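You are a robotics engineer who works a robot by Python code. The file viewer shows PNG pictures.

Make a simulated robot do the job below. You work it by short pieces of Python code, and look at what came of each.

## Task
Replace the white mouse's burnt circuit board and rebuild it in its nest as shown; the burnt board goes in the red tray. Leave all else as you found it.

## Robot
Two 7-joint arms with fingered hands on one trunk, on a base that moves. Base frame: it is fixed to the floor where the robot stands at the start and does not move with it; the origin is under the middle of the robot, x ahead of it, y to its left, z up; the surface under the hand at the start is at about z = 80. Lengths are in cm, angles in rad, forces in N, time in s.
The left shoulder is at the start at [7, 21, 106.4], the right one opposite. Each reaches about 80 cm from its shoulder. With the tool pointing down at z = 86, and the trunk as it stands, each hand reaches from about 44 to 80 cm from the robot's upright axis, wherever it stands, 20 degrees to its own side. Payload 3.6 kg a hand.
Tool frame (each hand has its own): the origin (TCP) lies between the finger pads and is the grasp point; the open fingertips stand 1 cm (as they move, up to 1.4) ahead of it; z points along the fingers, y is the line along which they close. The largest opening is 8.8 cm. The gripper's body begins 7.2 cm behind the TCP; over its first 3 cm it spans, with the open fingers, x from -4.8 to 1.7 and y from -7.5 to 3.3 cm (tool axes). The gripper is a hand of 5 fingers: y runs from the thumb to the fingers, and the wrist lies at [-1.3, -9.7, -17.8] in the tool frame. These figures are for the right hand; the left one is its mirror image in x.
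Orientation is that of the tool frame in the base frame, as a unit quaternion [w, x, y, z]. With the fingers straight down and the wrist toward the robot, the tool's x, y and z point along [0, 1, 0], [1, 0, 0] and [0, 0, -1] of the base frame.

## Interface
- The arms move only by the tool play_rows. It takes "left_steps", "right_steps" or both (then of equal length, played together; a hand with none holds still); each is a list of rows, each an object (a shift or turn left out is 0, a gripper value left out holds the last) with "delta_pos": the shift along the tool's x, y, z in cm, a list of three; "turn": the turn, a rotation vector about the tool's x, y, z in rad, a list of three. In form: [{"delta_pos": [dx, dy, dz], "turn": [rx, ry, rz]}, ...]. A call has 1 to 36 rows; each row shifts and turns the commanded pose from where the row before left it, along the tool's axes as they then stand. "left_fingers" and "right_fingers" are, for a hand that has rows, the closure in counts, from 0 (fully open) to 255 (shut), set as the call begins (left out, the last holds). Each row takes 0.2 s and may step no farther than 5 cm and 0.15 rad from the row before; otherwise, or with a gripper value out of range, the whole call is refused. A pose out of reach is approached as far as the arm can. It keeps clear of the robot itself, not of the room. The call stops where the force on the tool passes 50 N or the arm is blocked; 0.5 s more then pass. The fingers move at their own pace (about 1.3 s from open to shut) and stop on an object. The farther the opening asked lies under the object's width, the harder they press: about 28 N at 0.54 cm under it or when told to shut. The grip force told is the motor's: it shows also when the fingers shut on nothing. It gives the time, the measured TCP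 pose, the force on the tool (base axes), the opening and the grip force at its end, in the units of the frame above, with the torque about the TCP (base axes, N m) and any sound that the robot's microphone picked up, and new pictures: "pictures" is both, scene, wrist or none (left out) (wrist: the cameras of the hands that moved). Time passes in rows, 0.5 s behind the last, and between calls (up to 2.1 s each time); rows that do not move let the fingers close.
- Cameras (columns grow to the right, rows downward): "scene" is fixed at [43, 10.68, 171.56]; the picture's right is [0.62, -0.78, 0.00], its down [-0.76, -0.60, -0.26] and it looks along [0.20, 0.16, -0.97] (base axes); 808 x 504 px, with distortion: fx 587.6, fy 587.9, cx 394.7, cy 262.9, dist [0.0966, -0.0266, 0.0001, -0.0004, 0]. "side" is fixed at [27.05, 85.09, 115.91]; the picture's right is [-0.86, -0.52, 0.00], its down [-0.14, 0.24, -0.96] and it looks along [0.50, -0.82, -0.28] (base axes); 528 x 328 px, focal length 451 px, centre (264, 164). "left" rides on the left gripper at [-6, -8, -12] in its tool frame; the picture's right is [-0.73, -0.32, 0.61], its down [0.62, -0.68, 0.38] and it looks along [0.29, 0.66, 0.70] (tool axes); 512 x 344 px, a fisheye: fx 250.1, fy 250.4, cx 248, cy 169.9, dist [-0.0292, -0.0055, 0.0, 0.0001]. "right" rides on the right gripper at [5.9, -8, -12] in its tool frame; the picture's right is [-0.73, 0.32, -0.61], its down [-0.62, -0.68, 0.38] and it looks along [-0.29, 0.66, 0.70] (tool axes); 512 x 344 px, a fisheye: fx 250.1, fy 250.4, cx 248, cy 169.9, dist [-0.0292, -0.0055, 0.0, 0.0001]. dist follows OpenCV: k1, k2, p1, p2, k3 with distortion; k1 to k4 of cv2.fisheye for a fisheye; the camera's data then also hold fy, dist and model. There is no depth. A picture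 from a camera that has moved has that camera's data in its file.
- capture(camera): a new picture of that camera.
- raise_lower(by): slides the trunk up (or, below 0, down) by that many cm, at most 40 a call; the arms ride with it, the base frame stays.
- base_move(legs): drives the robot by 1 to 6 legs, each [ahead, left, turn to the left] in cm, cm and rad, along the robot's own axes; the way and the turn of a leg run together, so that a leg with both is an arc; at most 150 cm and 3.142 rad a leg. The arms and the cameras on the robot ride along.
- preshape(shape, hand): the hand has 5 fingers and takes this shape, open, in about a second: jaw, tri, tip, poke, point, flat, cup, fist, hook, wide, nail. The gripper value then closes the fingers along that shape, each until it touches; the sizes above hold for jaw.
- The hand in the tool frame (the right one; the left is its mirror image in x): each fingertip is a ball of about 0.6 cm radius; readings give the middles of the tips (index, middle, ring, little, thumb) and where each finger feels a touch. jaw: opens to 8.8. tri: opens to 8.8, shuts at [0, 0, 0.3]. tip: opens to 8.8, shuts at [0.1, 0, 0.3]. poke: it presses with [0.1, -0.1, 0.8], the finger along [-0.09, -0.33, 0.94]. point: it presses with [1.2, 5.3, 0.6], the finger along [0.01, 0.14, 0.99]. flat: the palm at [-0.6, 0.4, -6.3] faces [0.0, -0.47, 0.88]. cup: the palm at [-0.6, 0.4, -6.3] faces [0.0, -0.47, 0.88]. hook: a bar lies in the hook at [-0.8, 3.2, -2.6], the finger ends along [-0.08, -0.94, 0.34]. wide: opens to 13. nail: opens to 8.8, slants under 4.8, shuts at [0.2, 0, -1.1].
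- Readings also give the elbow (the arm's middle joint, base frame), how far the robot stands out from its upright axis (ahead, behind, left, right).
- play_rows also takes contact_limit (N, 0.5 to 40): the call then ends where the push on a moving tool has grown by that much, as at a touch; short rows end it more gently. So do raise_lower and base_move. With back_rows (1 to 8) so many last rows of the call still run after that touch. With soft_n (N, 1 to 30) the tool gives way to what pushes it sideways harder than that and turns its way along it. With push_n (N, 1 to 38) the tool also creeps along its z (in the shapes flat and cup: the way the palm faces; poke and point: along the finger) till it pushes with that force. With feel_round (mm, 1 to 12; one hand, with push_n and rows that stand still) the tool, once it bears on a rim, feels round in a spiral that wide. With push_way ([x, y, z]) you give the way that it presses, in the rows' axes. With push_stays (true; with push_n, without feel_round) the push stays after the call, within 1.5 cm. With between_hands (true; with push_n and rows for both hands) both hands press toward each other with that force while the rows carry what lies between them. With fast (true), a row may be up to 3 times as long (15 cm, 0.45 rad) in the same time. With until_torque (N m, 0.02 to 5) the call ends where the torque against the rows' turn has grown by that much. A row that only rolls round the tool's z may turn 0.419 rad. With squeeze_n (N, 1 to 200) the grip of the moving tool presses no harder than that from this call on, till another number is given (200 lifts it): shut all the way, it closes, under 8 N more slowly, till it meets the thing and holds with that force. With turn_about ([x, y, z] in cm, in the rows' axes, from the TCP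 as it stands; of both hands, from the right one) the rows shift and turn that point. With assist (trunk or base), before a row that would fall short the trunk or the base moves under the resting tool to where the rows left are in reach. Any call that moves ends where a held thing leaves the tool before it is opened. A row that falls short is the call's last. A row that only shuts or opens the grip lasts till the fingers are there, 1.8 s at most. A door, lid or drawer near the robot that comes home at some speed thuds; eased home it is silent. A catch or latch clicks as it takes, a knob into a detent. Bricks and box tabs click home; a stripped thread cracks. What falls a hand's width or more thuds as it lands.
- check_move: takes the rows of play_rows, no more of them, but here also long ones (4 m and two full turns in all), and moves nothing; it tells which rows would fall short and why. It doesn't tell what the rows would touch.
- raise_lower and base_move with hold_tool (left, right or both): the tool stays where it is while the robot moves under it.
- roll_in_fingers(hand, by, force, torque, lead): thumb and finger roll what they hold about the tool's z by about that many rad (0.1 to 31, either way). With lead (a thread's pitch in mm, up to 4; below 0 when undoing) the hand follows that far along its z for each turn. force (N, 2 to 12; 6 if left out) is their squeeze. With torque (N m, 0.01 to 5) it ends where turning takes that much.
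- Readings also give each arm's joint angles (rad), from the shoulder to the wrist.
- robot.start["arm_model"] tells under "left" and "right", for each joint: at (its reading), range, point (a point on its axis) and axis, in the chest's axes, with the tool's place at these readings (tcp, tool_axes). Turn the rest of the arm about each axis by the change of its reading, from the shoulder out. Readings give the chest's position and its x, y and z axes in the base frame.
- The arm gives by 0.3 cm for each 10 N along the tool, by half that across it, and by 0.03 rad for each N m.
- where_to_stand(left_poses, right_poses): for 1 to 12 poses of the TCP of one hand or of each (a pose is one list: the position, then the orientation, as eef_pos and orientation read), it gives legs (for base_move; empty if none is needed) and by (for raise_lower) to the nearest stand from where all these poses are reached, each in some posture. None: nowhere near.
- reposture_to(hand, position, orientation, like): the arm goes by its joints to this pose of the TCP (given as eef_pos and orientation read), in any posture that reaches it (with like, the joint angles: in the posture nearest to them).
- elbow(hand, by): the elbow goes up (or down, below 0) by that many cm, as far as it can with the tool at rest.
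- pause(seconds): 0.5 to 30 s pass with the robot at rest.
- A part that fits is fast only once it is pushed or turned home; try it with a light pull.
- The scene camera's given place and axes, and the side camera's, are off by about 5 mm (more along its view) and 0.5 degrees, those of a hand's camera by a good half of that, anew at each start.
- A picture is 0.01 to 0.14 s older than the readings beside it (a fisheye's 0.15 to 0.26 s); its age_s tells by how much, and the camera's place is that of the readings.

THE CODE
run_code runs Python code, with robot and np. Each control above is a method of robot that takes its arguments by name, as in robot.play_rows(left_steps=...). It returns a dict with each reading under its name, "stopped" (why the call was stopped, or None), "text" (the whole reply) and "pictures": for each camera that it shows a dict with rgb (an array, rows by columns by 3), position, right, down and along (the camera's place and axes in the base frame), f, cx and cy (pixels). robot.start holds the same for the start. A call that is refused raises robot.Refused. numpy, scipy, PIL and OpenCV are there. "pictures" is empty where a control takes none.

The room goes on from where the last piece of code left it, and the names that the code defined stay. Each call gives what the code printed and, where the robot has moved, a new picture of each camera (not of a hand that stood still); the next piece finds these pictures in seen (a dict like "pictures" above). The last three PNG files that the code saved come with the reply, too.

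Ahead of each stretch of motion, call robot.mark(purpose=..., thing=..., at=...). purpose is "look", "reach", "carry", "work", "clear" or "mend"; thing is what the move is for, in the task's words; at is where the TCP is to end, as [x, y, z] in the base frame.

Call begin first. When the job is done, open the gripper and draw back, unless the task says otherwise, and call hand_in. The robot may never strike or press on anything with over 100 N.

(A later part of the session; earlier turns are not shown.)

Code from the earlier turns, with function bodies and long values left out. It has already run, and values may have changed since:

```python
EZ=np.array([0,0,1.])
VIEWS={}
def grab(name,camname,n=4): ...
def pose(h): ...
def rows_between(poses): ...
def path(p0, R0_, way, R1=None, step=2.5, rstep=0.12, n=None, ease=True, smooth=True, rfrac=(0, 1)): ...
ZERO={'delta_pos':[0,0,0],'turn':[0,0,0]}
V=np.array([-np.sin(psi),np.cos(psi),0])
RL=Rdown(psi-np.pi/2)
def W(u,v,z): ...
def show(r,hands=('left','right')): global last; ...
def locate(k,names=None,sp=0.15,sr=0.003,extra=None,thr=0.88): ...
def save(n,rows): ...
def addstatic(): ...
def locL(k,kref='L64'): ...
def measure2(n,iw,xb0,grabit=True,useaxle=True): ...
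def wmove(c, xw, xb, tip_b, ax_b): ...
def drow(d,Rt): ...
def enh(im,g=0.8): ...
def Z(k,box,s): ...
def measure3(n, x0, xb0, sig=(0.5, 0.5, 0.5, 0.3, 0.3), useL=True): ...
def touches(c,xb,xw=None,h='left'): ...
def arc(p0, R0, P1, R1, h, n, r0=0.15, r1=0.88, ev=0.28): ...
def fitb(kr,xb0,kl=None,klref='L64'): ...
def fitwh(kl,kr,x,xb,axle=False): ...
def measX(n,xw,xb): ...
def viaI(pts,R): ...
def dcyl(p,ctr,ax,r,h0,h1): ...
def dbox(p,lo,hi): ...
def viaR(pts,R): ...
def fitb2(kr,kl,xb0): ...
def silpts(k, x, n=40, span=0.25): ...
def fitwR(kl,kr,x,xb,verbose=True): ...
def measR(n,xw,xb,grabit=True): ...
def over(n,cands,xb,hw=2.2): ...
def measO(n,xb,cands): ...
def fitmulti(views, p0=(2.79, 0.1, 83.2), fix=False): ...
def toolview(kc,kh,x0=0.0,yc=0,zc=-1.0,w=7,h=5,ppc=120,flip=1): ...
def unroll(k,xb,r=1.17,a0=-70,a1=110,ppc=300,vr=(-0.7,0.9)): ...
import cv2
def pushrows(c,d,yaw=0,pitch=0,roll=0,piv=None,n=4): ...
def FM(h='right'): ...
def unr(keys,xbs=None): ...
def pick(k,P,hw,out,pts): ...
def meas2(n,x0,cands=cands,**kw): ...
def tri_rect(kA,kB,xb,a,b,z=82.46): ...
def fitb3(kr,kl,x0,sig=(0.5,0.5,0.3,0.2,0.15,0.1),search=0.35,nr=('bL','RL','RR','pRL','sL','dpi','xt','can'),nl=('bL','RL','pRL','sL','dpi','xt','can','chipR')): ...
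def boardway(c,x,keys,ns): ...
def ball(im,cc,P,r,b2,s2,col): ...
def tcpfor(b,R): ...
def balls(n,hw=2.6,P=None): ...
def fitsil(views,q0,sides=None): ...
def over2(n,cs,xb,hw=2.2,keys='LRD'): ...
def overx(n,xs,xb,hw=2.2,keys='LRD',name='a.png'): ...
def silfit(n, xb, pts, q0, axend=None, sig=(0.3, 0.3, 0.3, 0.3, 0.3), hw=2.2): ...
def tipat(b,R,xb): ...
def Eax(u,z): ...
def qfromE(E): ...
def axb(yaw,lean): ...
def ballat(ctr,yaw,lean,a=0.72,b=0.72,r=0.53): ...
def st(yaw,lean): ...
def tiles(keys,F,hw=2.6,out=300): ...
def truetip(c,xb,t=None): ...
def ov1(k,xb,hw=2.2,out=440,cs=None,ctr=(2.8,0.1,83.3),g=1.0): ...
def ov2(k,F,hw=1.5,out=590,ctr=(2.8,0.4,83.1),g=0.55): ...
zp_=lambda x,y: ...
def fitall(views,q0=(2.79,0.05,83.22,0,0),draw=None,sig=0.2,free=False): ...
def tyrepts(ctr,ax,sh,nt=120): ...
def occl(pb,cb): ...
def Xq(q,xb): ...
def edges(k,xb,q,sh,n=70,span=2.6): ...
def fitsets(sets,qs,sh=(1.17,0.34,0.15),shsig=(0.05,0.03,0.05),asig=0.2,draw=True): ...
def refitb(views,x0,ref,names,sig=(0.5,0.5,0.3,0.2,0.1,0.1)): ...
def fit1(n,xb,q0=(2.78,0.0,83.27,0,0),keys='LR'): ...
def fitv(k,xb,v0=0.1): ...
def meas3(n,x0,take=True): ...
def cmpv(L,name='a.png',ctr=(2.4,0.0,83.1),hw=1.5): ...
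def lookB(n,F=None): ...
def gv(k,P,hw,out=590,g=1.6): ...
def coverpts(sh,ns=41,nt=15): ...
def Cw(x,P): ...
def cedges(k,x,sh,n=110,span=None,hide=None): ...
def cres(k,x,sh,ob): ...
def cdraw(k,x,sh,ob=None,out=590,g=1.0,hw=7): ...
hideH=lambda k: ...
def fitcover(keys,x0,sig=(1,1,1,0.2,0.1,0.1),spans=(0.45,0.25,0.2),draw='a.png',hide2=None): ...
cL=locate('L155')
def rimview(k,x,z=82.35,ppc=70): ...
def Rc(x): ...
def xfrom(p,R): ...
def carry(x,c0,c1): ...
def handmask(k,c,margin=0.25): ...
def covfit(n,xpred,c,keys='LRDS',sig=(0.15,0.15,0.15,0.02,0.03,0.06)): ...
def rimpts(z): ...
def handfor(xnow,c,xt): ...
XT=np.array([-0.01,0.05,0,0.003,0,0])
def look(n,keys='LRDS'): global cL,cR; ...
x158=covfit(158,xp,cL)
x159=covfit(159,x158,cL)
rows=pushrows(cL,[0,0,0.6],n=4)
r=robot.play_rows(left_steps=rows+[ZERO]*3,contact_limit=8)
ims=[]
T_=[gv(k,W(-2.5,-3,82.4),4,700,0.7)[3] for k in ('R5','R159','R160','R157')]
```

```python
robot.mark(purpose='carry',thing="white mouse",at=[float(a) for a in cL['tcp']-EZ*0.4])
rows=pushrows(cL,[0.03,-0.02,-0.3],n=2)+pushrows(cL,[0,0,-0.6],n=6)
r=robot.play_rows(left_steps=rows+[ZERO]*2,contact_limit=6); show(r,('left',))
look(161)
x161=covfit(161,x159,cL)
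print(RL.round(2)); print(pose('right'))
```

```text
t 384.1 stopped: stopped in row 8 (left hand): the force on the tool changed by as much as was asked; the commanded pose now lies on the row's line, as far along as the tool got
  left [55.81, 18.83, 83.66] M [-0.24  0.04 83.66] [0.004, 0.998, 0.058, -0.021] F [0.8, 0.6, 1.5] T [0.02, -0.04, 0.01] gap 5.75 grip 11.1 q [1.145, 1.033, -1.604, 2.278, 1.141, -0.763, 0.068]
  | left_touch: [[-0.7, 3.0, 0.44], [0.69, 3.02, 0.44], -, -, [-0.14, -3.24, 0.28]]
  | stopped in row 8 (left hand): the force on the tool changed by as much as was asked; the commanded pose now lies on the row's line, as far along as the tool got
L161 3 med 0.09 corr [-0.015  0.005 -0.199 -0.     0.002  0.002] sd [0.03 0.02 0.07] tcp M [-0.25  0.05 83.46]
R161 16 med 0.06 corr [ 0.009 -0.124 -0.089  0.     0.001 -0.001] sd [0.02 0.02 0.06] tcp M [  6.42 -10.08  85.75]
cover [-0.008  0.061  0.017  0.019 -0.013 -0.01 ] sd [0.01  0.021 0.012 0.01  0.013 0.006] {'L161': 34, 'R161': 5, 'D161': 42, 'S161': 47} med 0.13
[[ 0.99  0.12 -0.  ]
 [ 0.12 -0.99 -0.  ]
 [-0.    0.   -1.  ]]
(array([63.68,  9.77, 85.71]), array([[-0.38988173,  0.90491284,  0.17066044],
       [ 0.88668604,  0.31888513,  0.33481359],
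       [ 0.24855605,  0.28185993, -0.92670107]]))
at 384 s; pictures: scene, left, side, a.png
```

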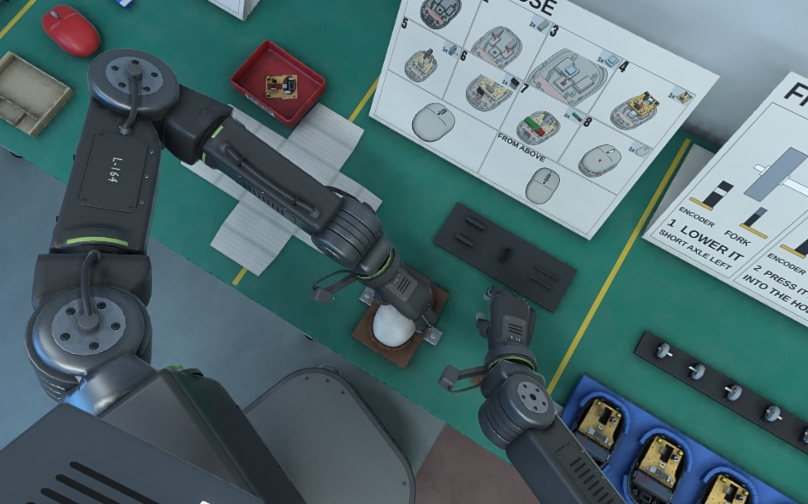

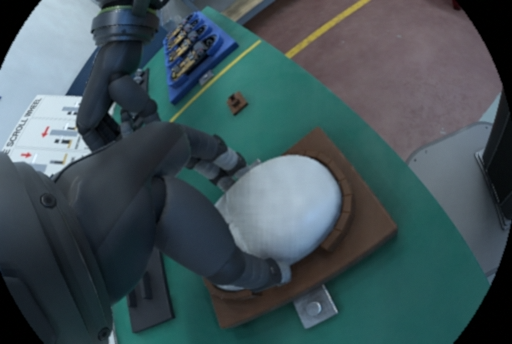

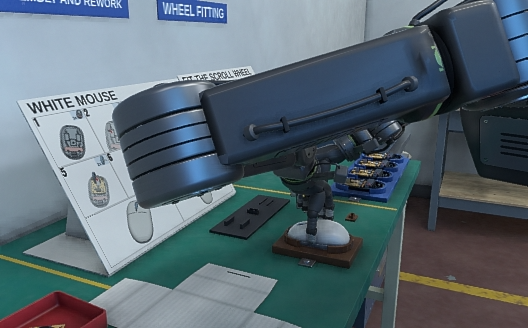

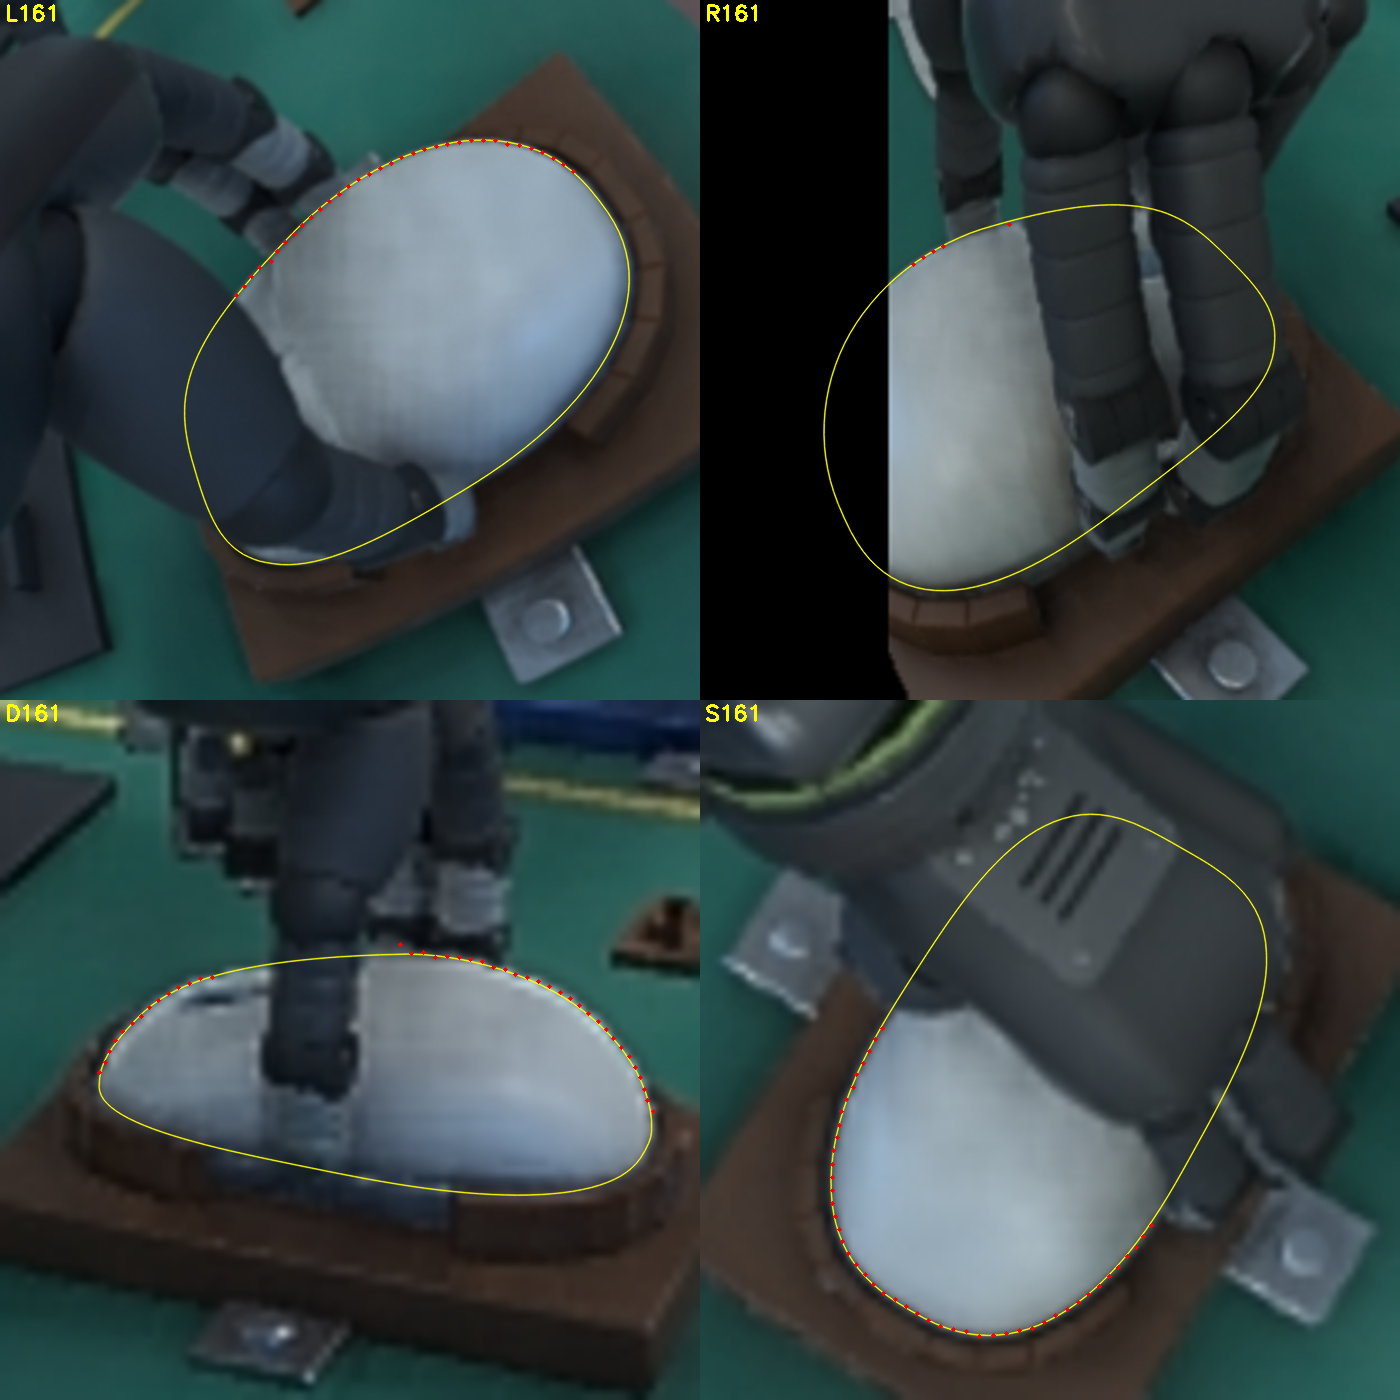

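```python
pl,Rl=pose('left'); pr,Rr=pose('right')
PL=W(0.5,13,96.5); PR=W(2,-19,96.5)
psL=[(pl,Rl)]*3+path(pl,Rl,[pl+EZ*7,PL],Rl,step=2.5)
psR=path(pr,Rr,[pr+EZ*3-V*1.5,PR],Rr,n=len(psL)-1)
rl,rr=rows_between(psL),rows_between(psR); print(len(rl),len(rr))
t=robot.check_move(left_steps=rl,right_steps=rr)['text']; print(t[:400])
if 'every row is in reach' in t:
    robot.mark(purpose='clear',thing='white mouse',at=[float(a) for a in PL])
    r=robot.play_rows(left_steps=rl,right_steps=rr,left_fingers=0,right_fingers=0); show(r)
    for a,nm in (('L','left'),('R','right'),('D','side'),('S','scene')): grab(a+'162',nm,8)
    cL=locate('L162')
    xf=fitcover(['S162','D162','L162'],XT,draw=None); x00=fitcover(['S0','D0','L1'],XT,draw=None)
    save('a.png',[[gv(k,W(-0.3,0.15,83.3),6.5,700,1.0)[3] for k in ks] for ks in (('S0','S162'),('D0','D162'))])
    save('b.png',[[gv(k,W(-0.3,0.15,83.3),6.5,700,1.0)[3] for k in ('L1','L162')]])
```

```text
14 14
every row is in reach
left fingertips at the last pose, as now bent (base frame): [[54.6, 28.4, 96.1], [56.0, 28.5, 96.0], [57.2, 32.6, 101.8], [58.2, 32.7, 102.2], [54.5, 35.5, 96.0]]
right fingertips at the last pose, as now bent (base frame): [[61.8, 0.7, 96.6], [59.6, -2.0, 100.0], [59.8, -3.5, 100.1], [60.0, -4.7, 100.4], [58.9, -0.4, 95.9]]
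t 387.3 stopped: None
  left [54.97, 31.74, 96.41] M [ 0.47 12.96 96.41] [0.006, 0.998, 0.06, -0.021] F [0.1, 0.1, -0.2] T [0.01, 0.01, 0.0] gap 8.78 grip 0.0 q [1.34, 1.593, -1.367, 2.449, 1.869, -0.965, -0.463]
  right [60.3, 0.03, 96.46] M [  1.97 -19.16  96.46] [-0.024, 0.552, 0.811, 0.191] F [-0.2, -0.2, -0.2] T [0.0, -0.02, -0.02] gap 7.75 grip 0.0 q [1.663, 1.079, -1.855, 2.339, -2.372, 0.59, -1.969]
L162 8 med 0.17 corr [-0.001  0.074 -0.052 -0.001  0.001  0.001] sd [0.04 0.05 0.04] tcp M [ 0.48 13.03 96.36]
cover [ 0.004  0.005  0.024 -0.002  0.006  0.   ] sd [0.011 0.01  0.022 0.005 0.022 0.005] {'S162': 110, 'D162': 58, 'L162': 58} med 0.11
cover [ 0.001  0.008  0.018 -0.006  0.013 -0.   ] sd [0.011 0.01  0.022 0.005 0.022 0.005] {'S0': 110, 'D0': 58, 'L1': 58} med 0.12
at 389 s; pictures: scene, right, left, side, a.png, b.png
```

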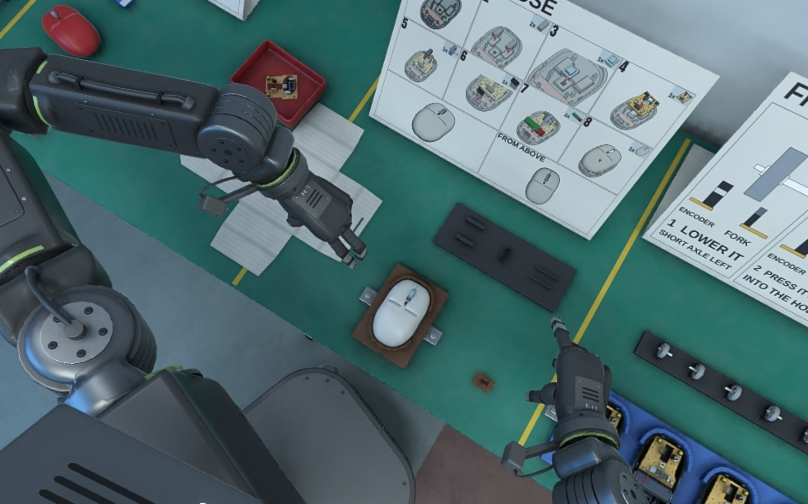

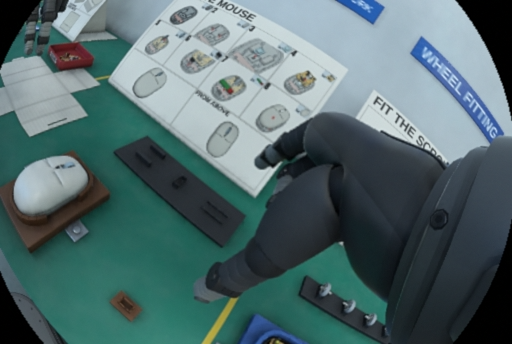

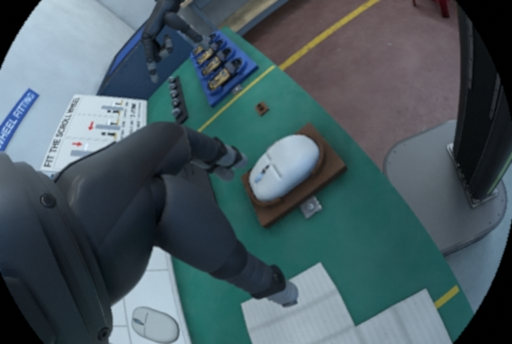

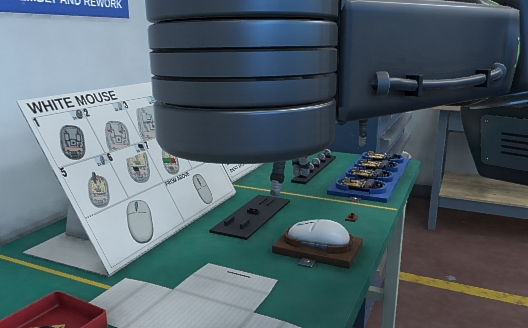

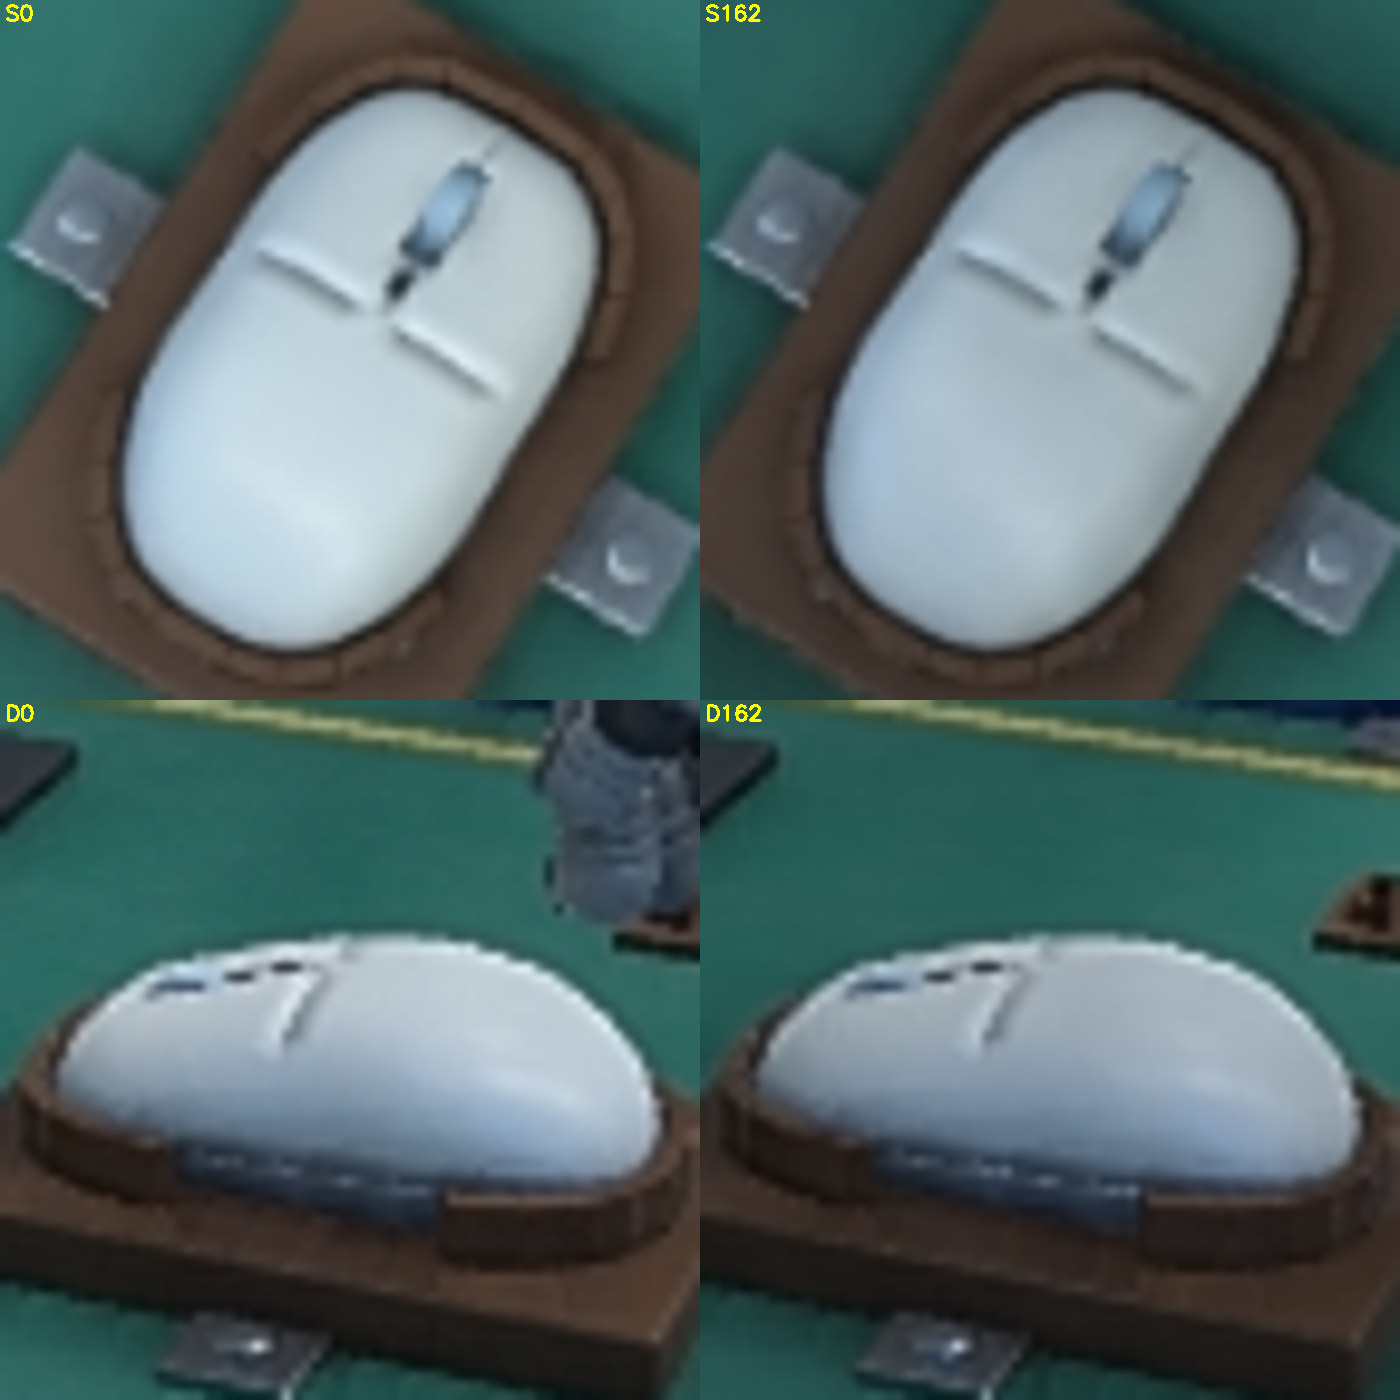

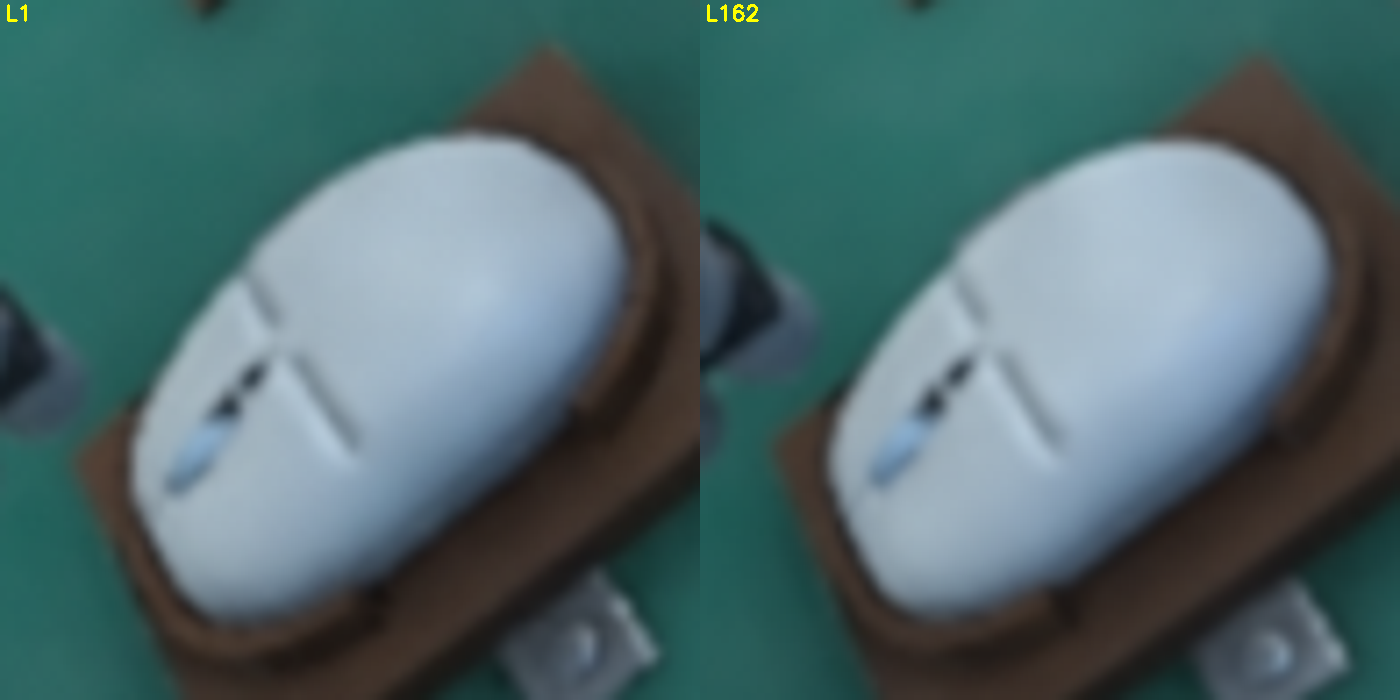

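```python
up=lambda a,s: cv2.resize(a,None,fx=s,fy=s,interpolation=cv2.INTER_CUBIC)
save('a.png',[up(VIEWS['S0']['rgb'],1.7),up(VIEWS['S162']['rgb'],1.7)])
save('b.png',[up(VIEWS['S162']['rgb'][0:245,365:725],4.2)])
save('c.png',[[up(VIEWS[k]['rgb'][25:140,220:345],5) for k in ('S0','S162')],[up(VIEWS[k]['rgb'],1.3) for k in ('D0','D162')]])
```

```text
at 389 s; pictures: a.png, b.png, c.png
```

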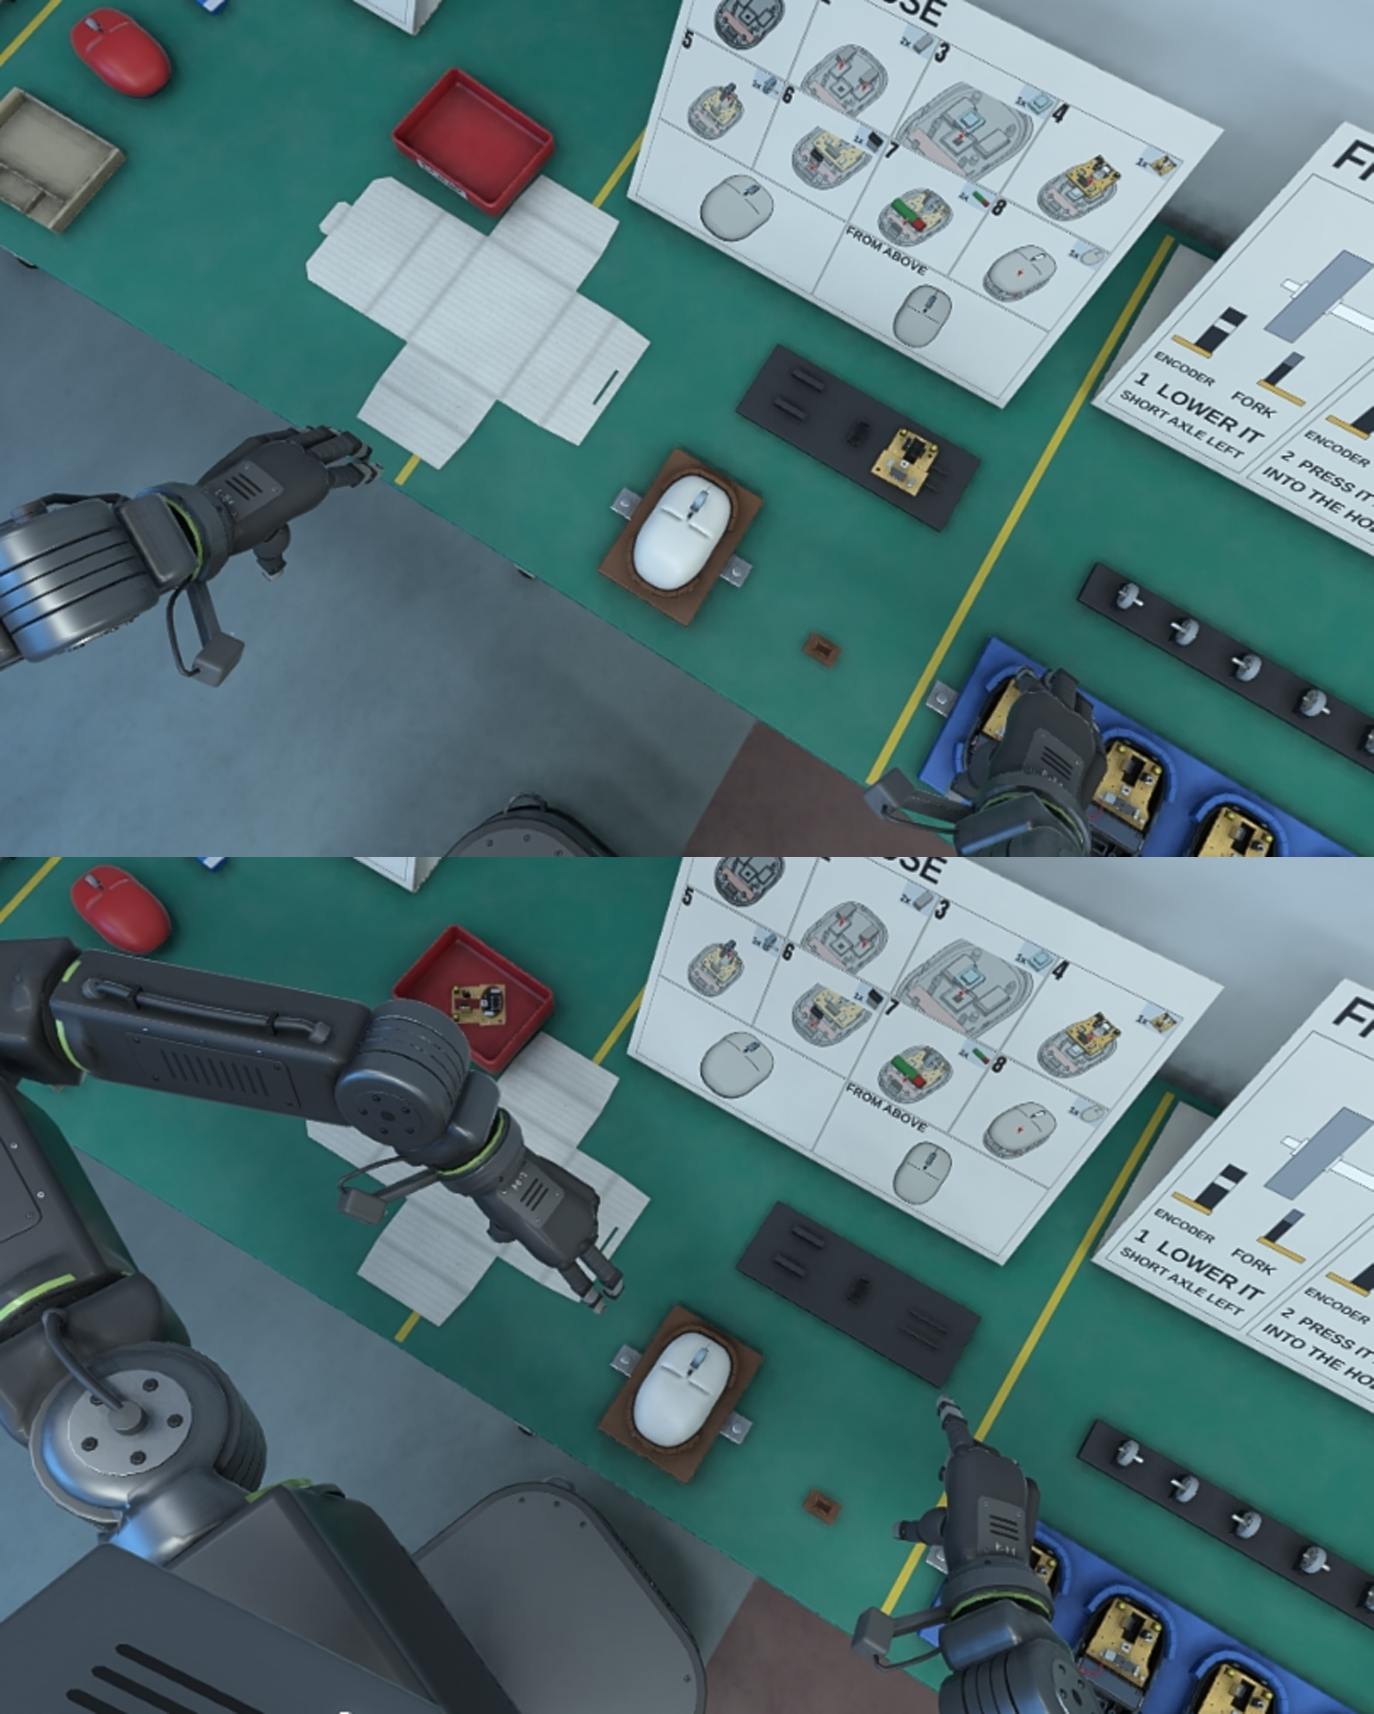

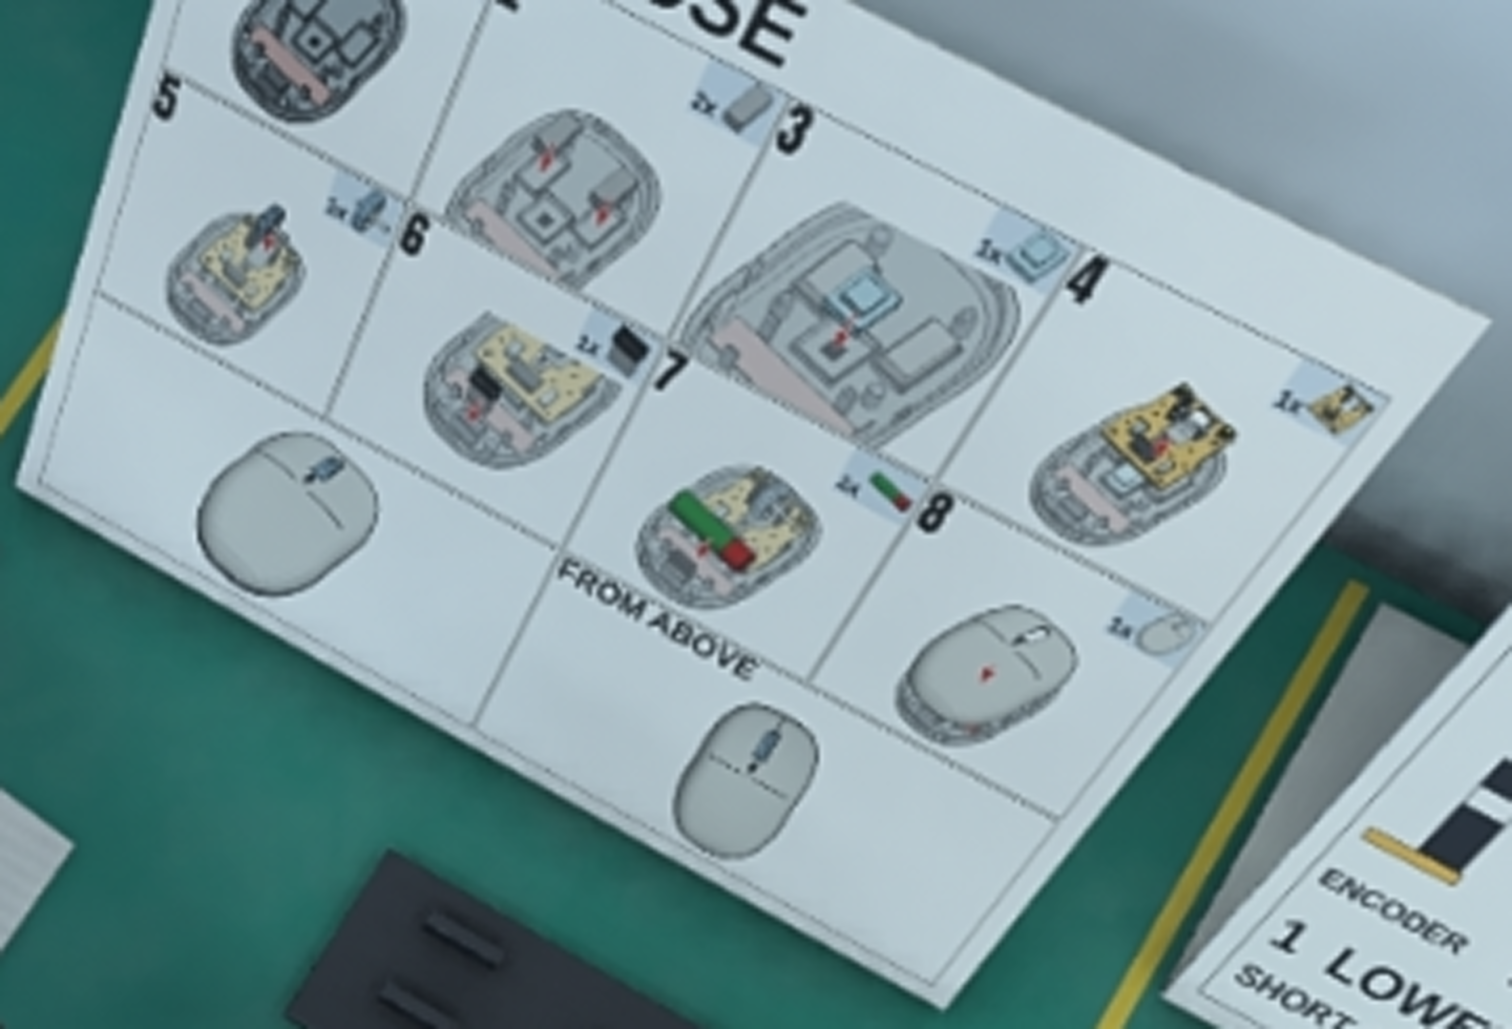

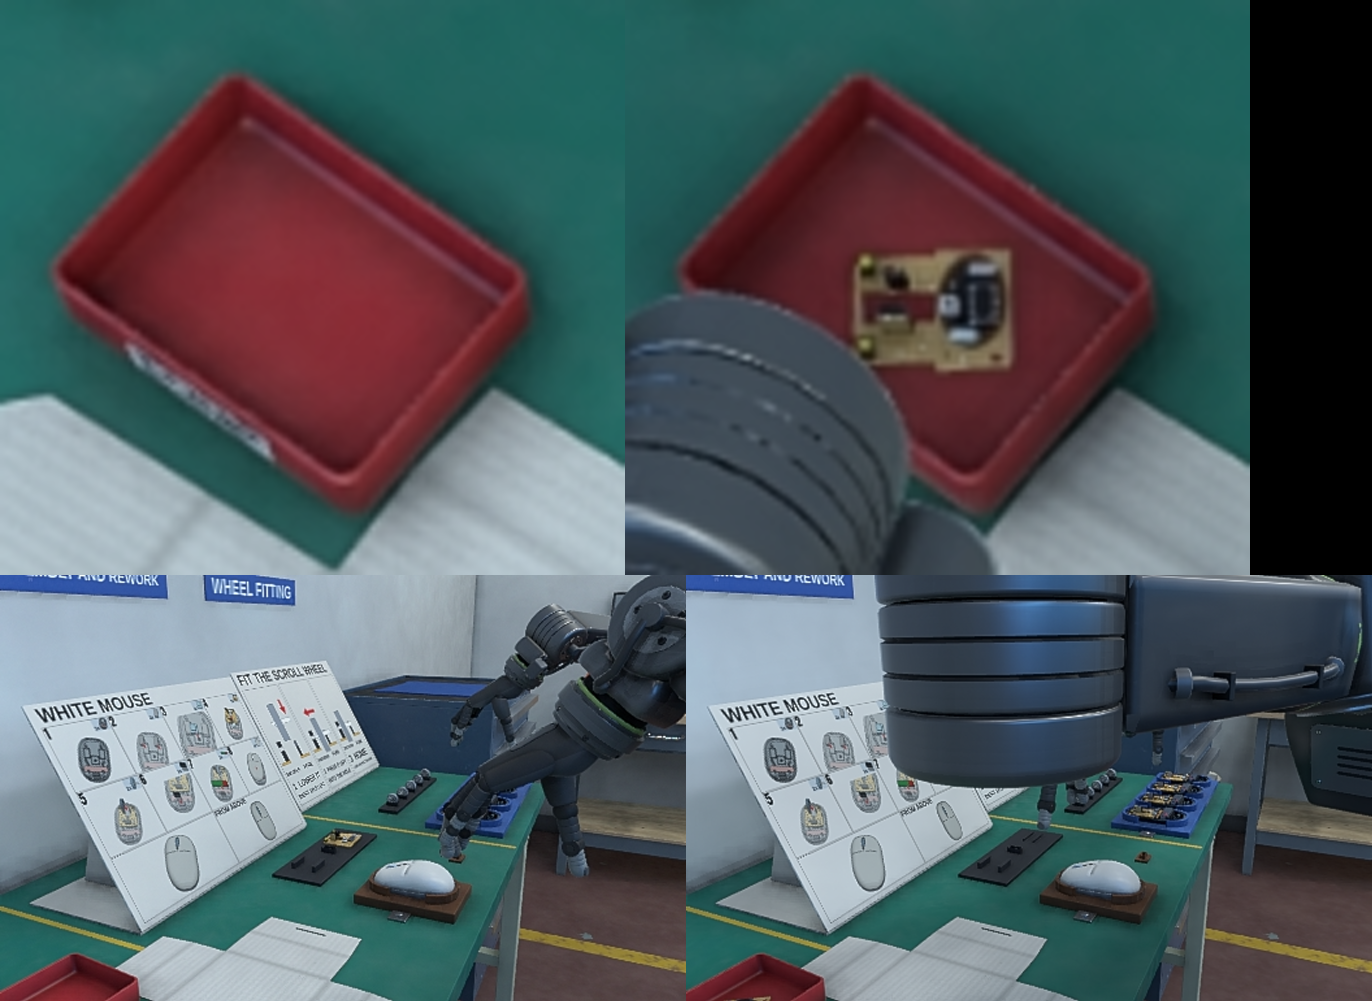

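Request:
hand_in()

```text
Handed in.
```

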